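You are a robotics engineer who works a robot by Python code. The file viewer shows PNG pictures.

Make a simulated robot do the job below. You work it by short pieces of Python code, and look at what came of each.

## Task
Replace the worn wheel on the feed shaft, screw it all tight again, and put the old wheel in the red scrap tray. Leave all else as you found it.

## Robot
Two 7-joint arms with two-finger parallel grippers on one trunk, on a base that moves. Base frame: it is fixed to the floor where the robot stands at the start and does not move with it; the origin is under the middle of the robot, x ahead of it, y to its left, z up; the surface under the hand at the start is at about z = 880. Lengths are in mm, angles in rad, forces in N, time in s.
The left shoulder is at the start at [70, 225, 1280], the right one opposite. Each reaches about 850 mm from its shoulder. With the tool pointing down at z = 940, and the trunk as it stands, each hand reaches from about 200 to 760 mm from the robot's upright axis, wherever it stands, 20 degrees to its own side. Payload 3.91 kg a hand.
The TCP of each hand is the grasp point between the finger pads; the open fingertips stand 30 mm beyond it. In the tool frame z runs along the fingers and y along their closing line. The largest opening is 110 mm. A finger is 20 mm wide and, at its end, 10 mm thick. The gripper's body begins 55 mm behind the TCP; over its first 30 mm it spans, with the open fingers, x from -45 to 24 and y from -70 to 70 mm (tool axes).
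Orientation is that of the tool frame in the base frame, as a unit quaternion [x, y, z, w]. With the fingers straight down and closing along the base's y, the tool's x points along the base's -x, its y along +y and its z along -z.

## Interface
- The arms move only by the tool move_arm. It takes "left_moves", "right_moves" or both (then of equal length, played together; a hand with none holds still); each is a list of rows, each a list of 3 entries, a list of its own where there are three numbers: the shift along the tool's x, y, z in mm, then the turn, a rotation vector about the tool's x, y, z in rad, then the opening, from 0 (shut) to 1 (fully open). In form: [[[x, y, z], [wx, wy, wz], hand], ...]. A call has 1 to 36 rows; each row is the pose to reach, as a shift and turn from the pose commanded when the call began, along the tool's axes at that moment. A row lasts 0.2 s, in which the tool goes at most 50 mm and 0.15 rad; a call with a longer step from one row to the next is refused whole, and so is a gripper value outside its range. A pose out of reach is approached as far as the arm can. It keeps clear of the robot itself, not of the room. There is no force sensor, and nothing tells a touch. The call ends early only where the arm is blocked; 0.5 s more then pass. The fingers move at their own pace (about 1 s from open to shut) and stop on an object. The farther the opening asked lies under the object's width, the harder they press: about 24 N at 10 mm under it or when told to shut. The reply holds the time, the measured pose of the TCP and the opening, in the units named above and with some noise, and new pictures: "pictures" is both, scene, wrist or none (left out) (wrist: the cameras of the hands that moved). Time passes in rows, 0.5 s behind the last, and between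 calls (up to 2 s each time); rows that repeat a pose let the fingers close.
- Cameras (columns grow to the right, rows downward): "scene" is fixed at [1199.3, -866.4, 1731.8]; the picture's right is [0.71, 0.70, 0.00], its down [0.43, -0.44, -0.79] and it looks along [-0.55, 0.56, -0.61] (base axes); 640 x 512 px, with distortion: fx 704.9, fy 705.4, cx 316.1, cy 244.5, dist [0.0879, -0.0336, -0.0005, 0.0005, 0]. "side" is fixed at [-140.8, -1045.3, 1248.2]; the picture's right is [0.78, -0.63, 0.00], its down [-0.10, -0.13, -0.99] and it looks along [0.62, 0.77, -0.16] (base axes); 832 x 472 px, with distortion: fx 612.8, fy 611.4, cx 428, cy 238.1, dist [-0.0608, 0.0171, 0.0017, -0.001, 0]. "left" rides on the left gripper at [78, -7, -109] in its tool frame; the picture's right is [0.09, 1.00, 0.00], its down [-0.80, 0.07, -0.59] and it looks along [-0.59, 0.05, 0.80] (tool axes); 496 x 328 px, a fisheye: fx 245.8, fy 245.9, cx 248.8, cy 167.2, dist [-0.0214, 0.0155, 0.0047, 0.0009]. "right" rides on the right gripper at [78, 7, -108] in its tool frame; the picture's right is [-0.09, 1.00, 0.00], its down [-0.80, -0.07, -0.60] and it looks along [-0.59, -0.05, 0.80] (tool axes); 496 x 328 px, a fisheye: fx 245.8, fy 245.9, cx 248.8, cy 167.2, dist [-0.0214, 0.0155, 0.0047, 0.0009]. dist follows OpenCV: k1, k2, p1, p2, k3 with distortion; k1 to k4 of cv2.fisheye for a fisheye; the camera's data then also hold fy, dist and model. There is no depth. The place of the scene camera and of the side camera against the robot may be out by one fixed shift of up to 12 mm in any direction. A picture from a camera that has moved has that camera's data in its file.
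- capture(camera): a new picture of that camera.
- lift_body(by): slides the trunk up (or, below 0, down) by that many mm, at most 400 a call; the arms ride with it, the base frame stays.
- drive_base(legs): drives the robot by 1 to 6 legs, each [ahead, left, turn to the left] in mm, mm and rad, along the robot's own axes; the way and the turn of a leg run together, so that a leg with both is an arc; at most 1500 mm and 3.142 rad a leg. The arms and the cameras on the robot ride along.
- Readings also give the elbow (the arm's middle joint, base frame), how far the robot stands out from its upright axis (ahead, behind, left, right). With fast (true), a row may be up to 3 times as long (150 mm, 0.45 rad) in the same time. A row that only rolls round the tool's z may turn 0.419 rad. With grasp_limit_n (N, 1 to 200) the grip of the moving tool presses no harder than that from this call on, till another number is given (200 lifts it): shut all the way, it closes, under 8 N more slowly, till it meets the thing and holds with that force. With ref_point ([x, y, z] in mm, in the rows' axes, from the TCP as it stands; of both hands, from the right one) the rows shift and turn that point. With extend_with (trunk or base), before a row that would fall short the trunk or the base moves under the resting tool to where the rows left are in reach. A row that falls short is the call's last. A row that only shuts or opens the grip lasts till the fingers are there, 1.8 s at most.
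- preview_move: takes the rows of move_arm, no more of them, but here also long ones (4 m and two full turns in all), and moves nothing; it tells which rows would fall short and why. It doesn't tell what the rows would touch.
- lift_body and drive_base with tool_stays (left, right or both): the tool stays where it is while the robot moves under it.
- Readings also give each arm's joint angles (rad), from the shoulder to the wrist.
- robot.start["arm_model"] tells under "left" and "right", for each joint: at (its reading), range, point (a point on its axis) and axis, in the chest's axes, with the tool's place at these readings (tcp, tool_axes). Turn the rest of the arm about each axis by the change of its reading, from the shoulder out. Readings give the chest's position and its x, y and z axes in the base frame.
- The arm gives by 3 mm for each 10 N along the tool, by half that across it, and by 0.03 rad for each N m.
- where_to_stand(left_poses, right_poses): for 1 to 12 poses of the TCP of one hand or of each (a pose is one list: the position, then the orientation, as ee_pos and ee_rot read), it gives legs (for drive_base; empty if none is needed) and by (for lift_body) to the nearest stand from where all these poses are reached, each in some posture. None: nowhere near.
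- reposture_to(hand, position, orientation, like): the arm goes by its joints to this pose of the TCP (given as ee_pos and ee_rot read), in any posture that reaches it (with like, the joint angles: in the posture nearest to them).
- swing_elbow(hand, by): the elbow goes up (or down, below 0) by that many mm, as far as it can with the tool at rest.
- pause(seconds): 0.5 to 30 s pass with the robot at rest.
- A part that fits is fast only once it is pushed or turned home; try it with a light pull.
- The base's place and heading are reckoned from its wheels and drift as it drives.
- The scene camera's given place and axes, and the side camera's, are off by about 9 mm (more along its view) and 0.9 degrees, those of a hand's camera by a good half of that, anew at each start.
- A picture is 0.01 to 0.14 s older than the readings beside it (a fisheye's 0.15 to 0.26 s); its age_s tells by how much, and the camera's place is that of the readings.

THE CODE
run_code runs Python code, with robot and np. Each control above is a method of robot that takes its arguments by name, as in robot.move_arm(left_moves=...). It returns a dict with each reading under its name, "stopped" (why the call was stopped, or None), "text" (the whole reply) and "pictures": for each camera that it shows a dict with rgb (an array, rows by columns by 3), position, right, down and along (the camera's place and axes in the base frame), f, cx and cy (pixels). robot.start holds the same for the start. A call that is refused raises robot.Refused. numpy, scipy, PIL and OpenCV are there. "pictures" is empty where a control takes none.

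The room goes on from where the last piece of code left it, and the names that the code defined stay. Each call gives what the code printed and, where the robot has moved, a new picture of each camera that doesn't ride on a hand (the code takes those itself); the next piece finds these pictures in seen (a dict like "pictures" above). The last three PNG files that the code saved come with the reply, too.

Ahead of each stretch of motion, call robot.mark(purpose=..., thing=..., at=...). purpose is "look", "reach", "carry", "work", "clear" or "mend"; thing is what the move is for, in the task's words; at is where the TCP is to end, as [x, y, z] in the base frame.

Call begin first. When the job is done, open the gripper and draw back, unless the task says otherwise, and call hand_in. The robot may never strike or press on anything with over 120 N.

Request:
begin()

```text
The code runs in /workdir/runs/start0.
t: 0.0
left_ee_pos: [512.5, -26.7, 1211.6]
left_ee_rot: [-0.001, 1.0, 0.0, 0.0]
left_opening: 109.9
left_joint angles: [2.258, -0.035, -1.976, 1.203, -1.459, 0.784, 2.709]
left_elbow: [306.3, 194.3, 1465.6]
right_ee_pos: [410.2, -460.1, 1155.8]
right_ee_rot: [0.001, 1.0, 0.0, -0.001]
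right_opening: 110.2
right_joint angles: [-0.14, 2.183, 0.103, 1.782, -1.36, 0.574, 1.922]
right_elbow: [114.5, -467.9, 1451.9]
trunk travel left (down, up): [-775.0, 165.0]
robot x, y, heading: [-1.4, 0.4, 0.001]
stands out: [563.0, 265.0, 283.0, 547.0]
chest position: [4.3, -3.3, 1279.2]
chest axes: [[1.0, 0.0, -0.0038], [0.0, 1.0, 0.0022], [0.0038, -0.0022, 1.0]]
at 0 s; pictures: scene, side
```

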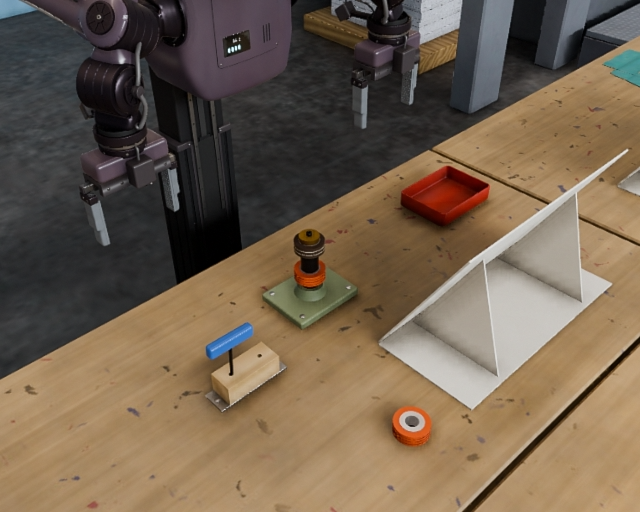

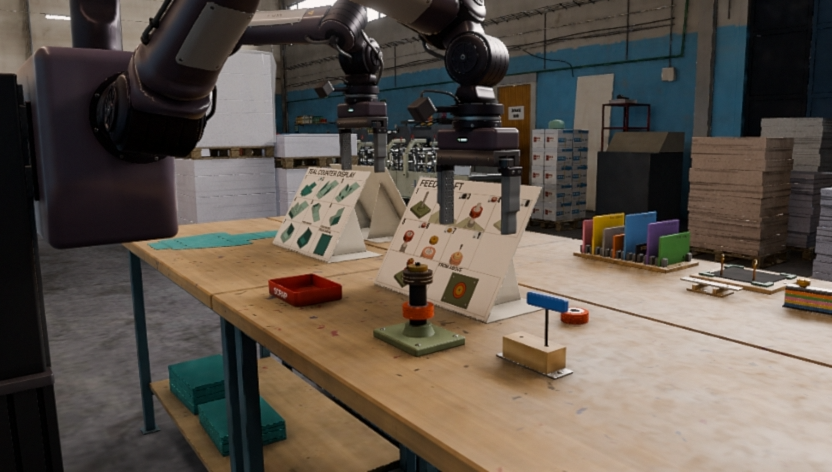

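```python
from PIL import Image
import cv2, json
print(robot.start.keys())
print(robot.start['text'])
P={}
for c in ['scene','side','left','right']:
    r=robot.capture(camera=c)
    p=r['pictures'][c]; P[c]=p
    print(c,{k:v for k,v in p.items() if k!='rgb'})
def save(img,name,scale=1,box=None):
    if isinstance(img,dict): img=img['rgb']
    im=Image.fromarray(np.asarray(img).astype(np.uint8))
    if box: im=im.crop(box)
    im=im.resize((int(im.width*scale),int(im.height*scale)),Image.BICUBIC)
    im.save(name)
save(P['left'],'l.png',2.5); save(P['right'],'r.png',2.5); save(P['side'],'s.png',4,(350,160,620,400))
print(robot.start['arm_model'])
```

```text
dict_keys(['stopped', 'text', 't', 'left_ee_pos', 'left_ee_rot', 'left_opening', 'left_joint angles', 'left_elbow', 'right_ee_pos', 'right_ee_rot', 'right_opening', 'right_joint angles', 'right_elbow', 'trunk travel left (down, up)', 'robot x, y, heading', 'stands out', 'chest position', 'chest axes', 'pictures', 'arm_model'])
t: 0.0
left_ee_pos: [512.5, -26.7, 1211.6]
left_ee_rot: [-0.001, 1.0, 0.0, 0.0]
left_opening: 109.9
left_joint angles: [2.258, -0.035, -1.976, 1.203, -1.459, 0.784, 2.709]
left_elbow: [306.3, 194.3, 1465.6]
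right_ee_pos: [410.2, -460.1, 1155.8]
right_ee_rot: [0.001, 1.0, 0.0, -0.001]
right_opening: 110.2
right_joint angles: [-0.14, 2.183, 0.103, 1.782, -1.36, 0.574, 1.922]
right_elbow: [114.5, -467.9, 1451.9]
trunk travel left (down, up): [-775.0, 165.0]
robot x, y, heading: [-1.4, 0.4, 0.001]
stands out: [563.0, 265.0, 283.0, 547.0]
chest position: [4.3, -3.3, 1279.2]
chest axes: [[1.0, 0.0, -0.0038], [0.0, 1.0, 0.0022], [0.0038, -0.0022, 1.0]]
scene {'position': array([1199.3, -866.4, 1731.8]), 'right': array([0.7136, 0.7006, 0.    ]), 'down': array([ 0.4306, -0.4386, -0.7888]), 'along': array([-0.5526,  0.5629, -0.6146]), 'f': 704.9, 'cx': 316.1, 'cy': 244.5, 'fy': 705.4, 'dist': array([ 0.0879, -0.0336, -0.0005,  0.0005,  0.    ]), 'model': 'radial', 'age_s': 0.027}
side {'position': array([ -140.8, -1045.3,  1248.2]), 'right': array([ 0.7791, -0.6269,  0.    ]), 'down': array([-0.1028, -0.1278, -0.9865]), 'along': array([ 0.6184,  0.7686, -0.164 ]), 'f': 612.8, 'cx': 428.0, 'cy': 238.1, 'fy': 611.4, 'dist': array([-0.0608,  0.0171,  0.0017, -0.001 ,  0.    ]), 'model': 'radial', 'age_s': 0.036}
left {'position': array([ 433.1,  -33.6, 1319.2]), 'right': array([-8.650e-02,  9.963e-01, -1.000e-04]), 'down': array([0.8001, 0.0695, 0.5958]), 'along': array([ 0.5936,  0.0514, -0.8031]), 'f': 245.8, 'cx': 248.8, 'cy': 167.2, 'fy': 245.9, 'dist': array([-0.0214,  0.0155,  0.0047,  0.0009]), 'model': 'fisheye', 'age_s': 0.24}
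right {'position': array([ 333.6, -454. , 1264.7]), 'right': array([8.740e-02, 9.962e-01, 7.000e-04]), 'down': array([ 0.8016, -0.0708,  0.5936]), 'along': array([ 0.5914, -0.0513, -0.8048]), 'f': 245.8, 'cx': 248.8, 'cy': 167.2, 'fy': 245.9, 'dist': array([-0.0214,  0.0155,  0.0047,  0.0009]), 'model': 'fisheye', 'age_s': 0.172}
{'left': {'at': [2.25898, -0.03491, -1.97554, 1.2034, -1.45997, 0.78435, 2.70893], 'range': [[-1.15192, 2.96706], [-0.40143, 2.56563], [-2.56563, 2.56563], [0.03491, 2.51327], [-1.46608, 1.46608], [-2.00713, 2.00713], [-3.00197, 3.00197]], 'point': [[65.1, 157.8, 0.1], [65.1, 227.8, 0.0], [134.4, 224.8, 57.3], [300.5, 199.4, 184.8], [452.3, -42.6, 178.8], [500.9, -20.6, 126.1], [501.3, -20.8, 71.1]], 'axis': [[0.0, -1.0, 0.0022], [-0.6381, 0.0017, 0.77], [-0.7695, 0.0334, -0.6377], [0.5971, 0.392, -0.6999], [-0.6368, -0.2991, -0.7107], [-0.4188, 0.908, -0.0069], [-0.0085, 0.0036, 1.0]], 'slides': [False, False, False, False, False, False, False], 'tcp': [502.5, -21.3, -63.9], 'tool_axes': [[-1.0, 0.0005, -0.0085], [0.0006, 1.0, -0.0036], [0.0085, -0.0036, -1.0]]}, 'right': {'at': [-0.13875, 2.18306, 0.10245, 1.78233, -1.36031, 0.57439, 1.92126], 'range': [[-1.15192, 2.96706], [-0.40143, 2.56563], [-2.56563, 2.56563], [0.03491, 2.51327], [-1.46608, 1.46608], [-2.00713, 2.00713], [-3.00197, 3.00197]], 'point': [[65.1, -152.2, 0.8], [65.1, -222.2, 0.9], [72.1, -295.8, 52.3], [108.3, -466.2, 171.3], [387.1, -416.6, 133.8], [401.6, -455.1, 71.1], [401.9, -455.3, 16.1]], 'axis': [[0.0, -1.0, 0.0022], [-0.9909, 0.0003, 0.1346], [0.0774, -0.8171, 0.5713], [0.0082, 0.5735, 0.8191], [0.285, -0.7865, 0.5479], [0.939, 0.3438, 0.005], [0.0066, -0.0033, -1.0]], 'slides': [False, False, False, False, False, False, False], 'tcp': [402.8, -455.8, -118.9], 'tool_axes':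 [[-1.0, -0.0005, -0.0066], [-0.0005, 1.0, -0.0033], [0.0066, -0.0033, -1.0]]}}
at 0 s; pictures: l.png, r.png, s.png
```

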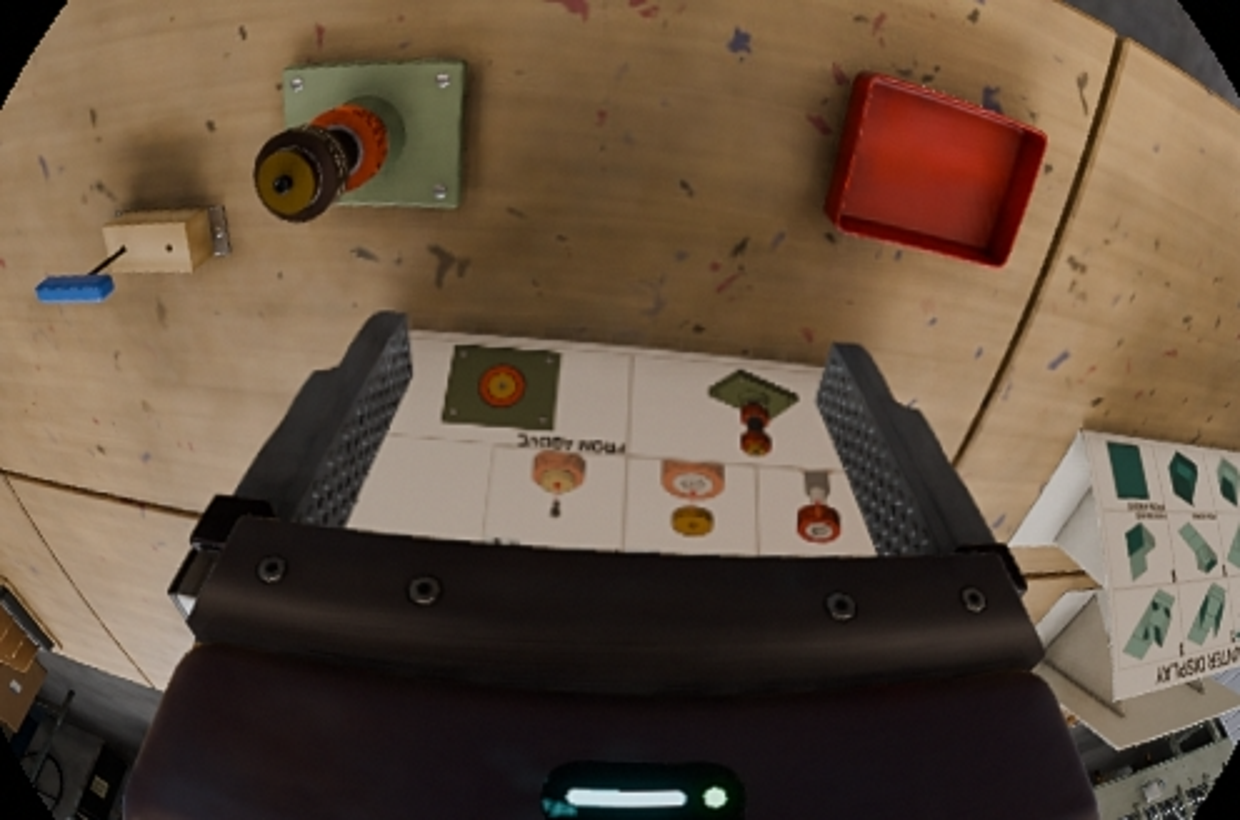

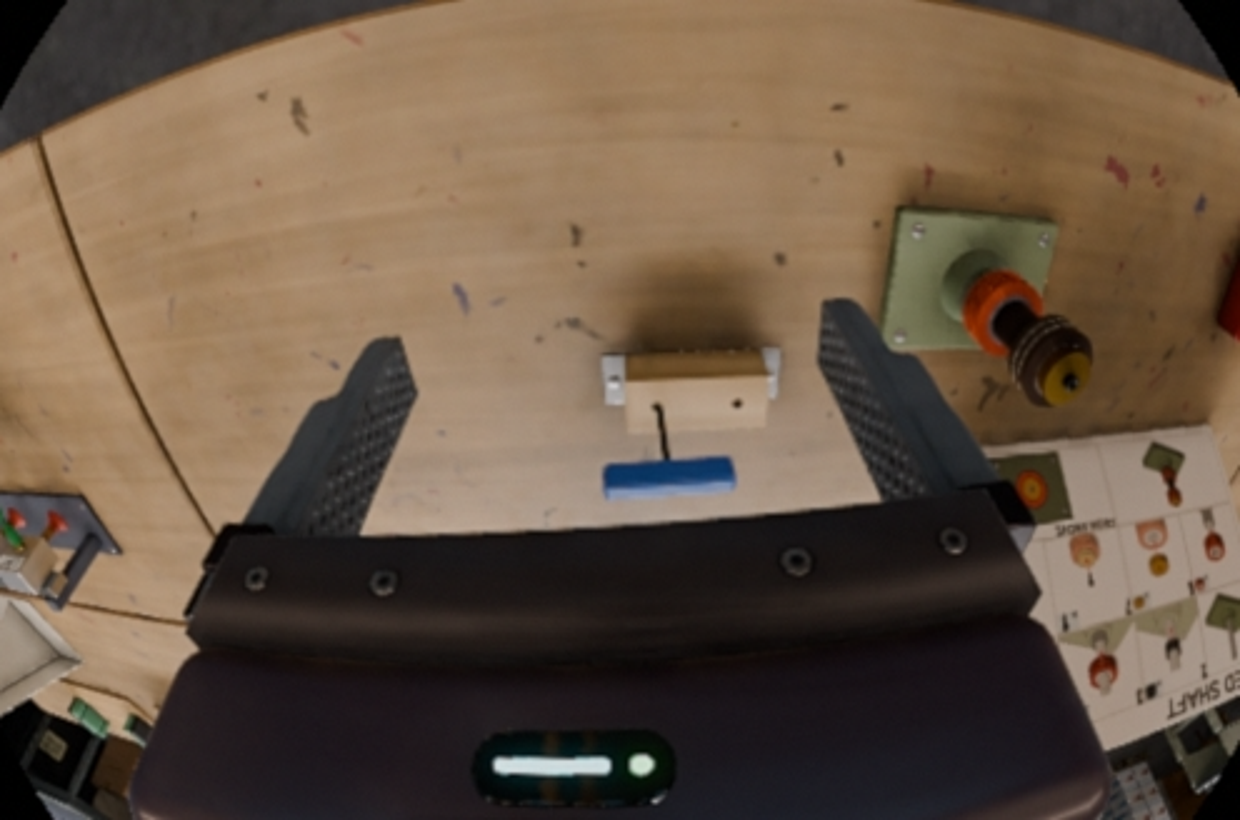

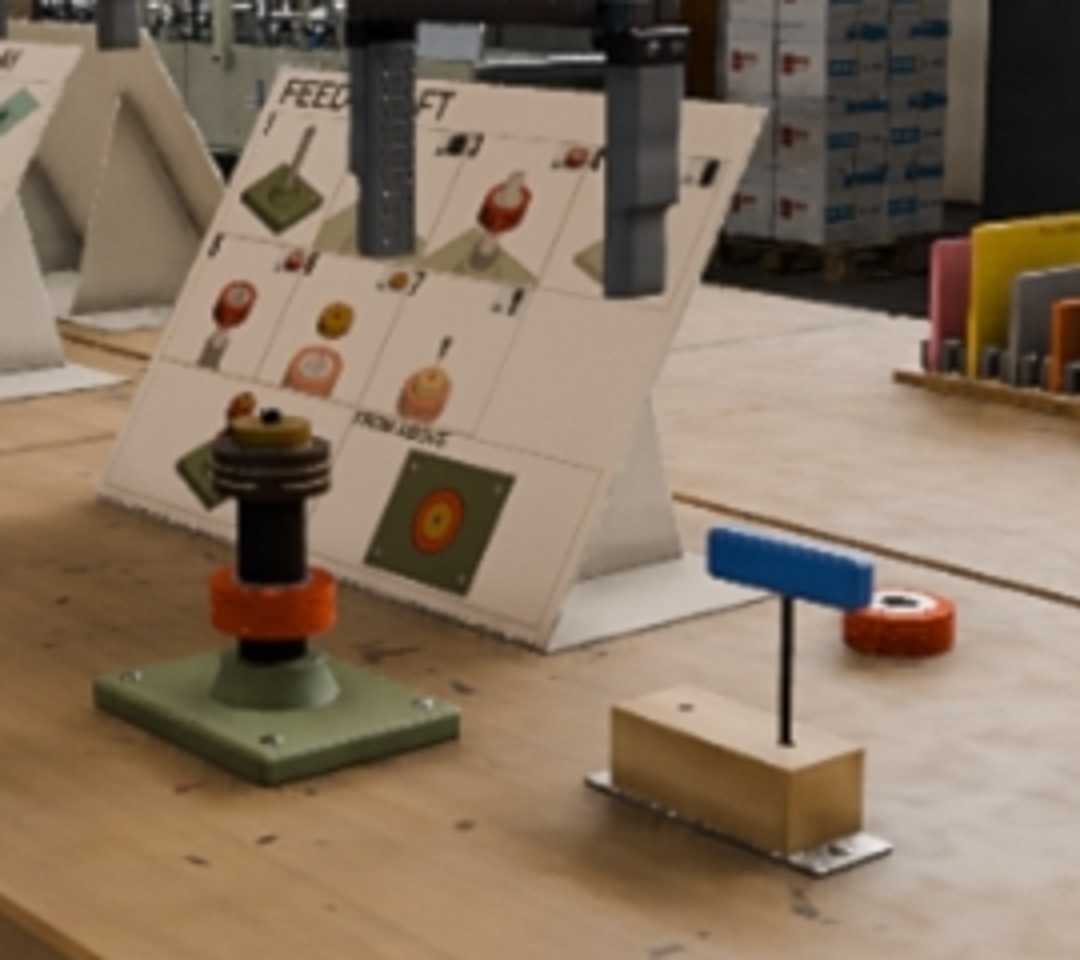

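```python
def avg(c,n=8):
    ims=[]
    for i in range(n):
        p=robot.capture(camera=c)['pictures'][c]; ims.append(p['rgb'].astype(float))
    q=dict(p); q['rgb']=np.mean(ims,0); 
    return q
A0={c:avg(c) for c in ['scene','side','left','right']}
save(A0['scene'],'a.png',6,(190,210,380,420))
save(A0['side'],'b.png',10,(365,245,475,365))
save(A0['left'],'c.png',8,(0,10,200,130))
print(robot.capture(camera='left')['text'])
```

```text
taken
at 0 s; pictures: a.png, b.png, c.png
```

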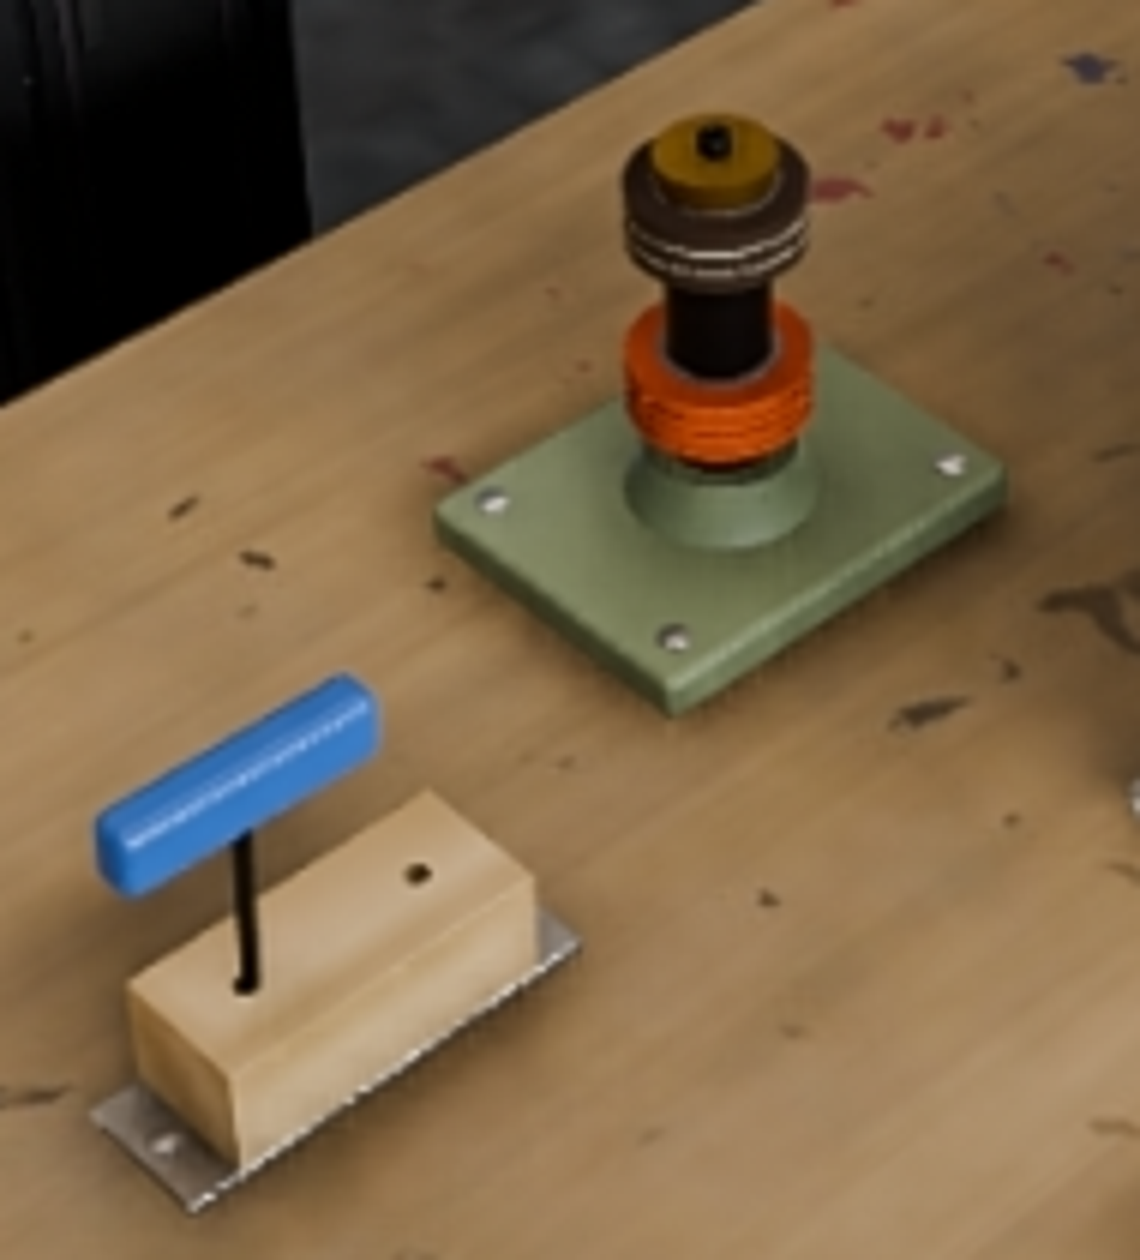

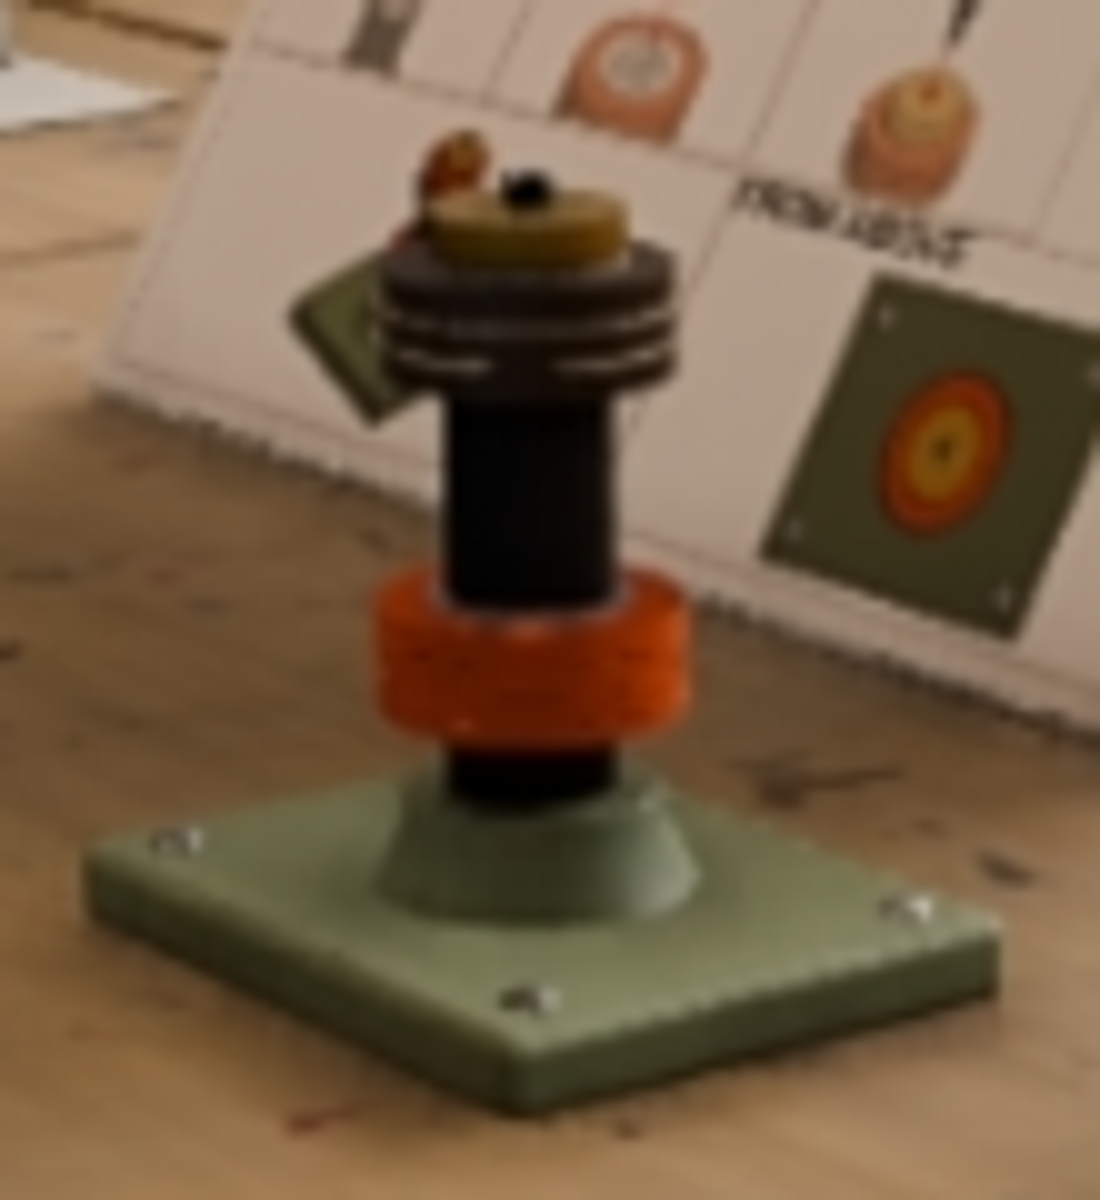

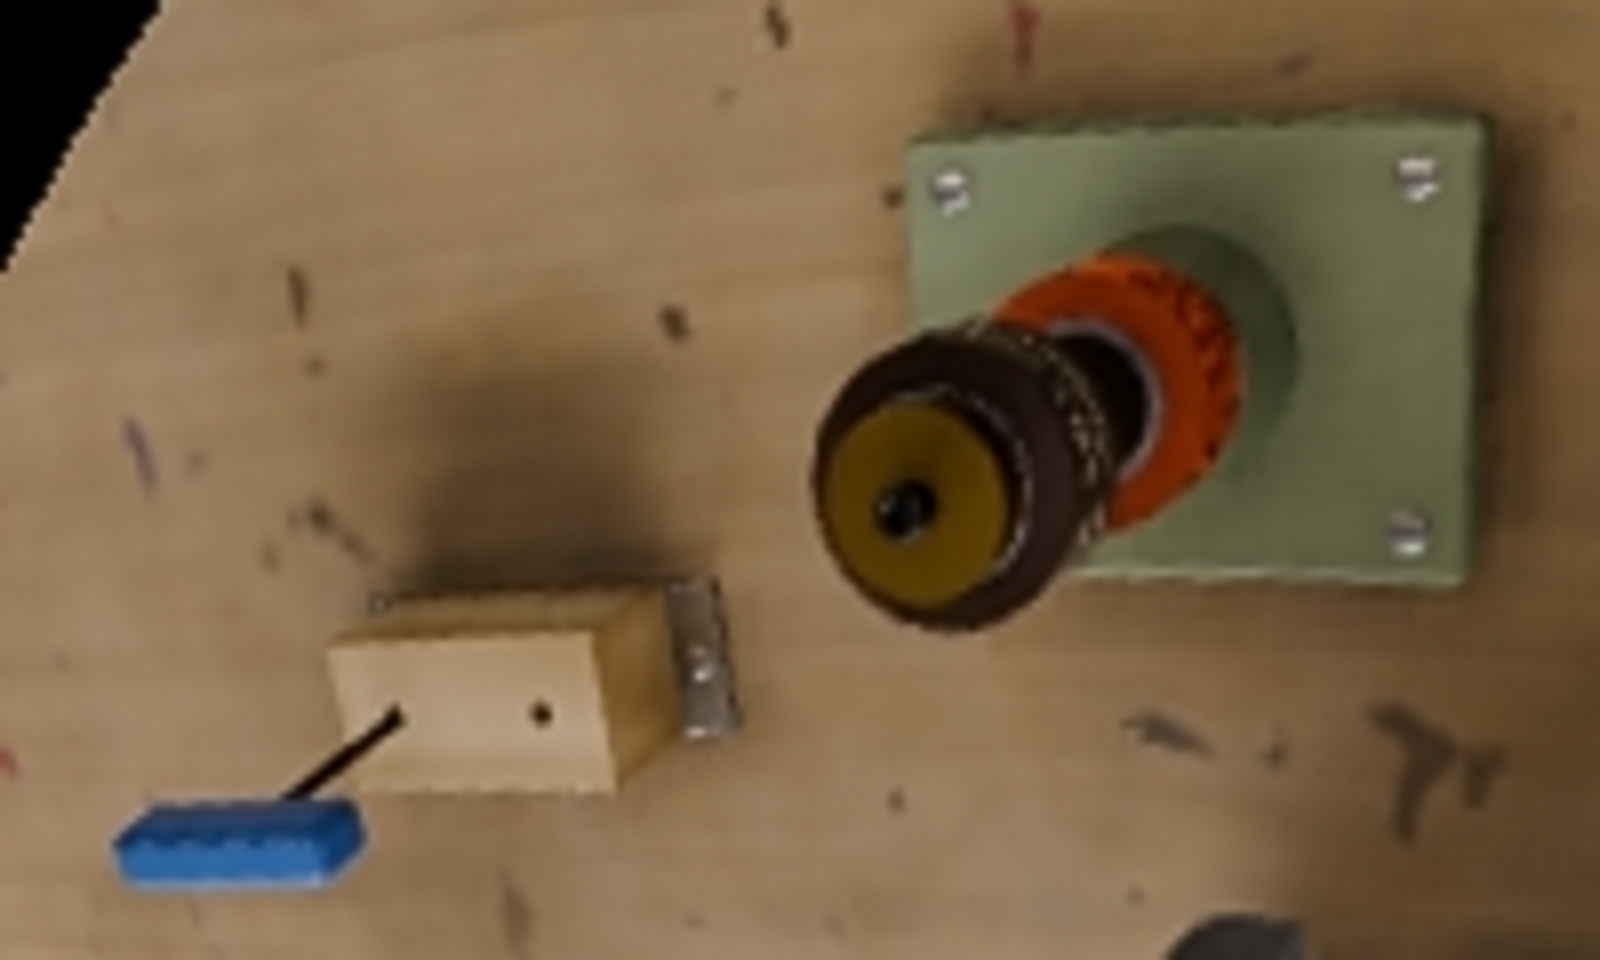

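```python
from scipy.spatial.transform import Rotation as Rot
from scipy.optimize import least_squares
def camR(p):
    R=np.array([p['right'],p['down'],p['along']],float)
    u,s,vt=np.linalg.svd(R); return u@vt
def proj_c(p,Xc):
    Xc=np.atleast_2d(Xc); d=p['dist']
    if p['model']=='fisheye':
        r=np.hypot(Xc[:,0],Xc[:,1]); th=np.arctan2(r,Xc[:,2])
        td=th*(1+d[0]*th**2+d[1]*th**4+d[2]*th**6+d[3]*th**8)
        s=td/np.maximum(r,1e-9); x=Xc[:,0]*s; y=Xc[:,1]*s
    else:
        a=Xc[:,0]/Xc[:,2]; b=Xc[:,1]/Xc[:,2]; r2=a*a+b*b
        k=1+d[0]*r2+d[1]*r2**2+d[4]*r2**3
        x=a*k+2*d[2]*a*b+d[3]*(r2+2*a*a); y=b*k+d[2]*(r2+2*b*b)+2*d[3]*a*b
    return np.c_[x*p['f']+p['cx'],y*p['fy']+p['cy']]
def proj(p,X):
    X=np.atleast_2d(np.array(X,float)); return proj_c(p,(X-p['position'])@camR(p).T)
def ray_c(p,uv):
    uv=np.array(uv,float); x=(uv[0]-p['cx'])/p['f']; y=(uv[1]-p['cy'])/p['fy']; d=p['dist']
    if p['model']=='fisheye':
        td=np.hypot(x,y); th=td
        for i in range(20): th=td/(1+d[0]*th**2+d[1]*th**4+d[2]*th**6+d[3]*th**8)
        return np.array([np.sin(th)*x/max(td,1e-9),np.sin(th)*y/max(td,1e-9),np.cos(th)])
    a,b=cv2.undistortPoints(np.array([[[x,y]]]),np.eye(3),np.array(d,float))[0,0]
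    v=np.array([a,b,1]); return v/np.linalg.norm(v)
def ray(p,uv): return camR(p).T@ray_c(p,uv)
def onz(p,uv,z):
    r=ray(p,uv); return p['position']+r*(z-p['position'][2])/r[2]
def tri(obs):
    A=np.zeros((3,3)); b=np.zeros(3)
    for p,uv in obs:
        r=ray(p,uv); M=np.eye(3)-np.outer(r,r); A+=M; b+=M@p['position']
    X=np.linalg.solve(A,b)
    return X,[np.round(proj(p,X)[0]-uv,1) for p,uv in obs]
def px(x,y,s,box): return np.array([(x+0.5)/s-0.5+box[0],(y+0.5)/s-0.5+box[1]])
np.set_printoptions(suppress=True,precision=2,linewidth=160)
save(A0['right'],'a.png',7,(230,70,450,210))
save(A0['side'],'b.png',10,(490,280,600,390))
save(A0['scene'],'c.png',5,(370,150,640,460))
```

```text
at 0 s; pictures: a.png, b.png, c.png
```

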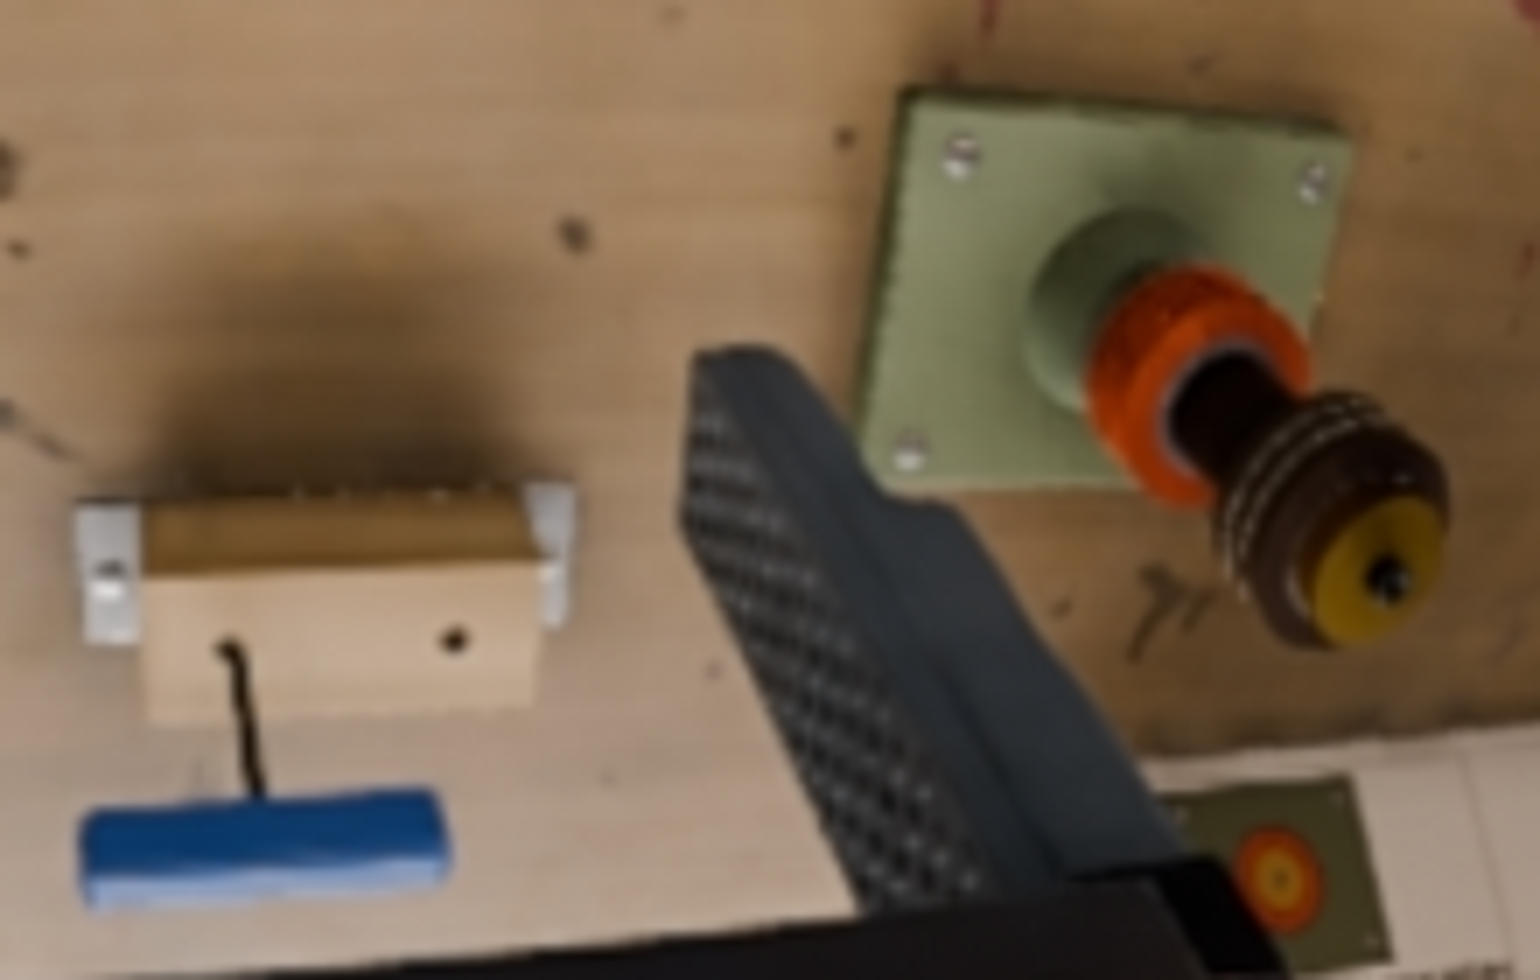

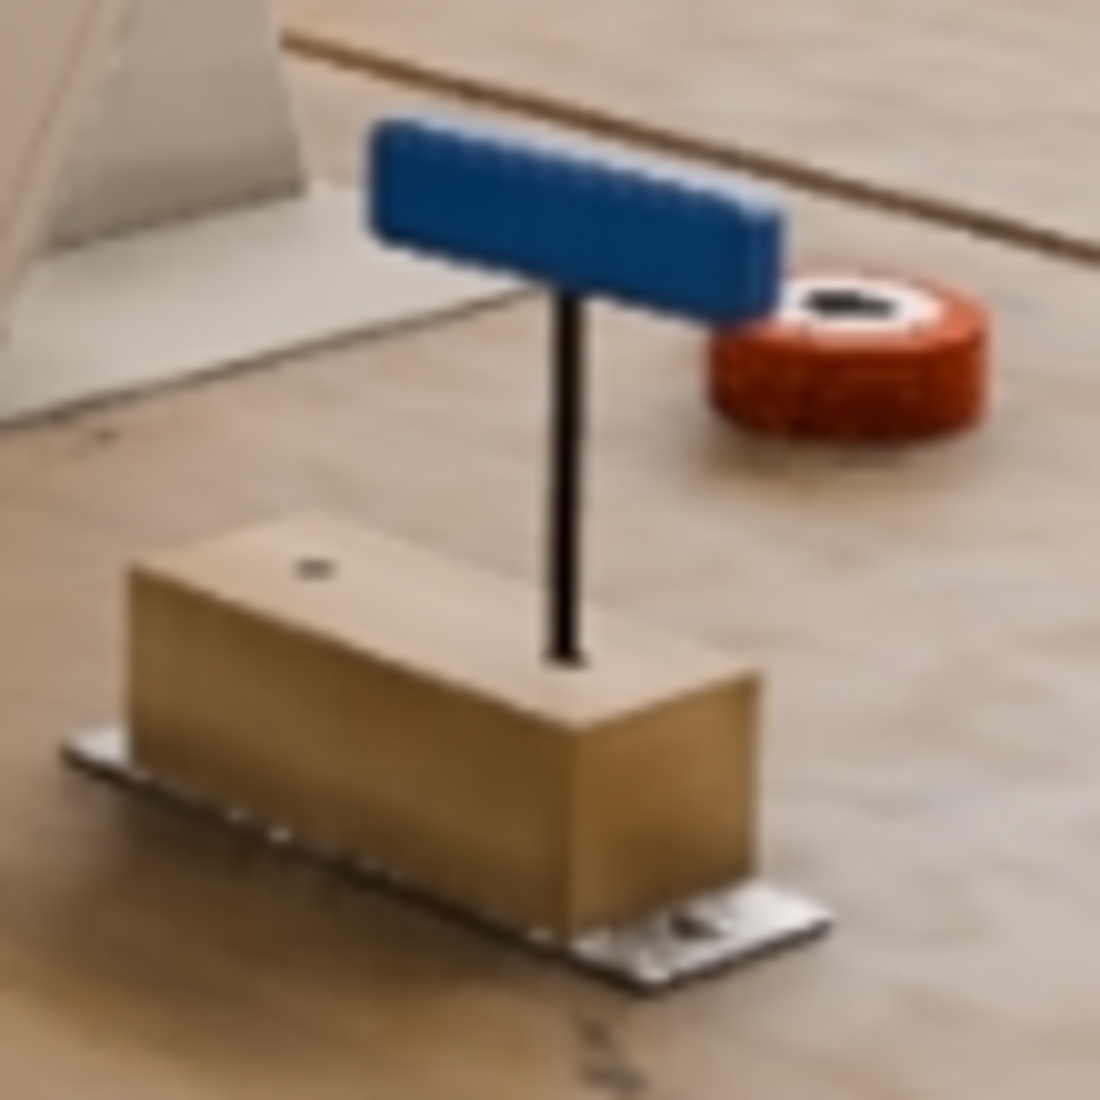

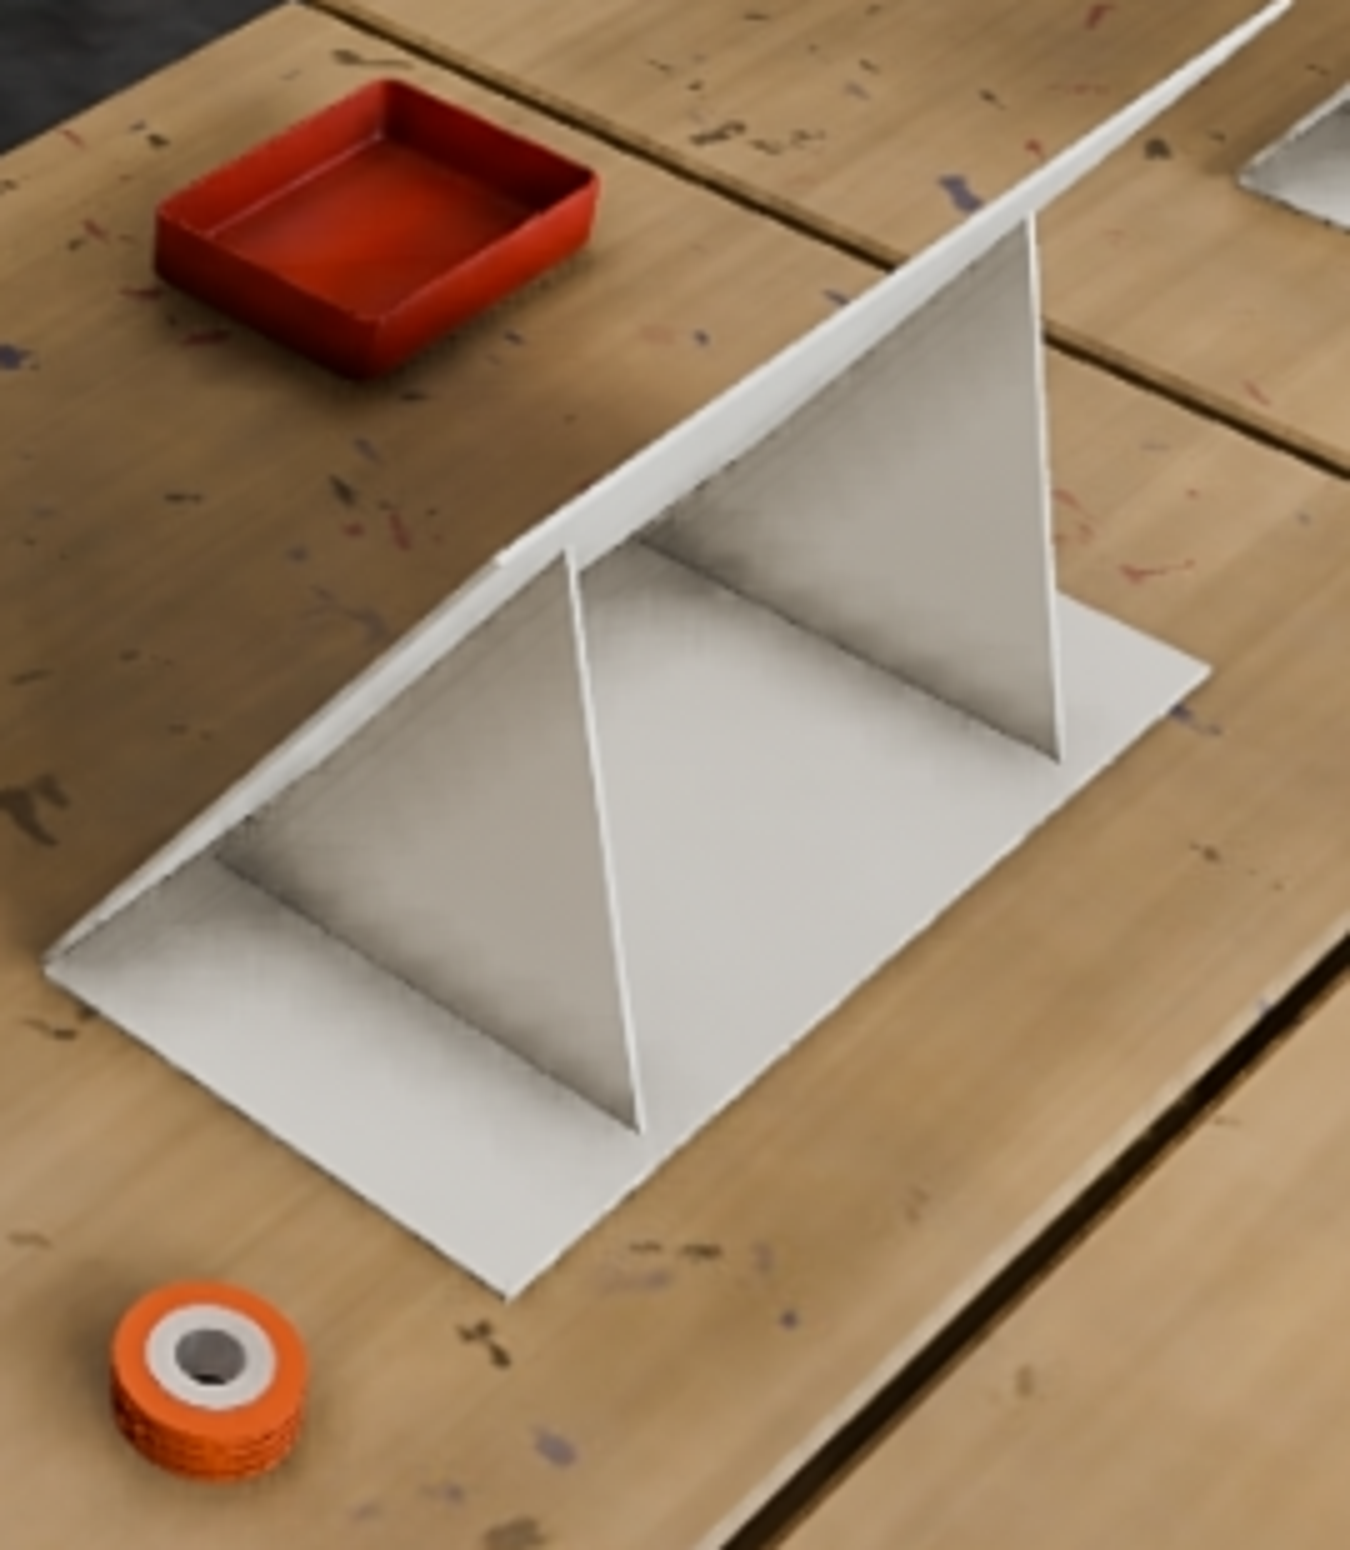

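```python
obs=[]
def add(cam,s,box,d):
    for k,v in d.items(): obs.append((cam,k,px(v[0],v[1],s,box)))
add('scene',6,(190,210),dict(A=(491,502),B=(673,638),C=(950,465),H=(714,137),h2=(418,874),h1=(245,987),mm=(129,983),pm=(233,1075),pp=(535,878),mp=(428,789),s1=(436,583),s4=(767,899),s5=(1011,820)))
add('left',8,(0,10),dict(A=(950,189),C=(1408,535),D=(1417,178),h2=(541,713),h1=(396,716),mm=(329,649),mp=(592,632),pp=(616,793),s1=(892,197),s2=(673,323),s4=(895,800),s5=(1275,752),H=(899,515)))
add('right',7,(230,70),dict(A=(961,158),B=(909,452),D=(1315,183),h2=(455,640),h1=(229,650),mm=(143,576),pm=(148,722),pp=(532,706),mp=(541,561),s1=(845,137),s2=(574,235),s4=(713,670),s5=(1062,607),H=(1392,583)))
add('side',10,(365,245),dict(D=(176,842),A=(528,999),B=(906,911),H=(528,178)))
add('side',10,(490,280),dict(h2=(314,569),h1=(565,661),mp=(130,567),mm=(575,728),pm=(762,671),pp=(315,510),W=(849,303)))
add('scene',5,(370,150),dict(W=(210,1356)))
names=sorted(set(k for c,k,u in obs))
for n in names:
    X,e=tri([(A0[c],u) for c,k,u in obs if k==n]); print(n,X,e)
def ortho(p,z,x0,x1,y0,y1,res=1.0):
    xs=np.arange(x0,x1,res); ys=np.arange(y0,y1,res)
    Xg,Yg=np.meshgrid(xs,ys,indexing='ij')
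    uv=proj(p,np.c_[Xg.ravel(),Yg.ravel(),np.full(Xg.size,z)]).reshape(len(xs),len(ys),2).astype(np.float32)
    return cv2.remap(p['rgb'].astype(np.float32),uv[...,0],uv[...,1],cv2.INTER_CUBIC).clip(0,255)
im=np.vstack([ortho(A0[c],880,300,700,-700,300) for c in ['scene','left','right','side']])
save(im,'a.png',1)
```

```text
A [ 472.94 -258.76  893.28] [array([-7.2, -2.7]), array([3.9, 1.9]), array([2.6, 3.4]), array([1.9, 3. ])]
B [ 558.86 -256.89  888.72] [array([-3.1, -0.6]), array([3.7, 3.1]), array([1.2, 3.7])]
C [ 563.87 -150.67  889.85] [array([-5.2, -0.1]), array([3.3, 3.6])]
D [ 470.73 -152.72  897.99] [array([-0.4, -1. ]), array([1.1, 1.2]), array([0.5, 1.2])]
H [ 516.03 -203.29 1021.85] [array([-6.2, -2.8]), array([5.4, 1.8]), array([1.2, 3.7]), array([1.6, 2.8])]
W [ 839.62 -302.07  900.96] [array([0.8, 0.7]), array([ 0.3, -1.4])]
h1 [ 586.59 -445.47  918.33] [array([-8. , -2.4]), array([2.7, 0.8]), array([3.9, 2.8]), array([2.5, 2.3])]
h2 [ 589.08 -389.24  918.02] [array([-7.8, -2.1]), array([3.1, 1. ]), array([3.4, 3. ]), array([2.3, 2.4])]
mm [ 564.37 -465.35  918.34] [array([-8.2, -2.3]), array([2.8, 0.3]), array([3.9, 3.6]), array([2.1, 2.1])]
mp [ 568.11 -367.06  916.95] [array([-7.6, -1.6]), array([2.9, 1. ]), array([3.9, 3.2]), array([2.1, 2.5])]
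pm [ 610.22 -464.64  915.43] [array([-5.7, -0.2]), array([5.4, 2.9]), array([1.9, 3. ])]
pp [ 612.25 -368.59  917.99] [array([-7.5, -2.1]), array([3.2, 0.9]), array([3. , 3.1]), array([2.4, 2.5])]
s1 [ 474.64 -284.68  873.32] [array([-7.7, -0.4]), array([4.4, 1.6]), array([1.6, 3.2])]
s2 [ 493.22 -360.53  879.06] [array([ 0.2, -0.8]), array([-0.2,  1. ])]
s4 [ 636.55 -306.65  873.87] [array([-7.1,  0.9]), array([3.3, 1.4]), array([1.2, 2.1])]
s5 [ 636.85 -196.78  844.93] [array([-3.2, -7.9]), array([5.9, 2.6]), array([-7.6,  0.2])]
at 0 s; pictures: a.png
```

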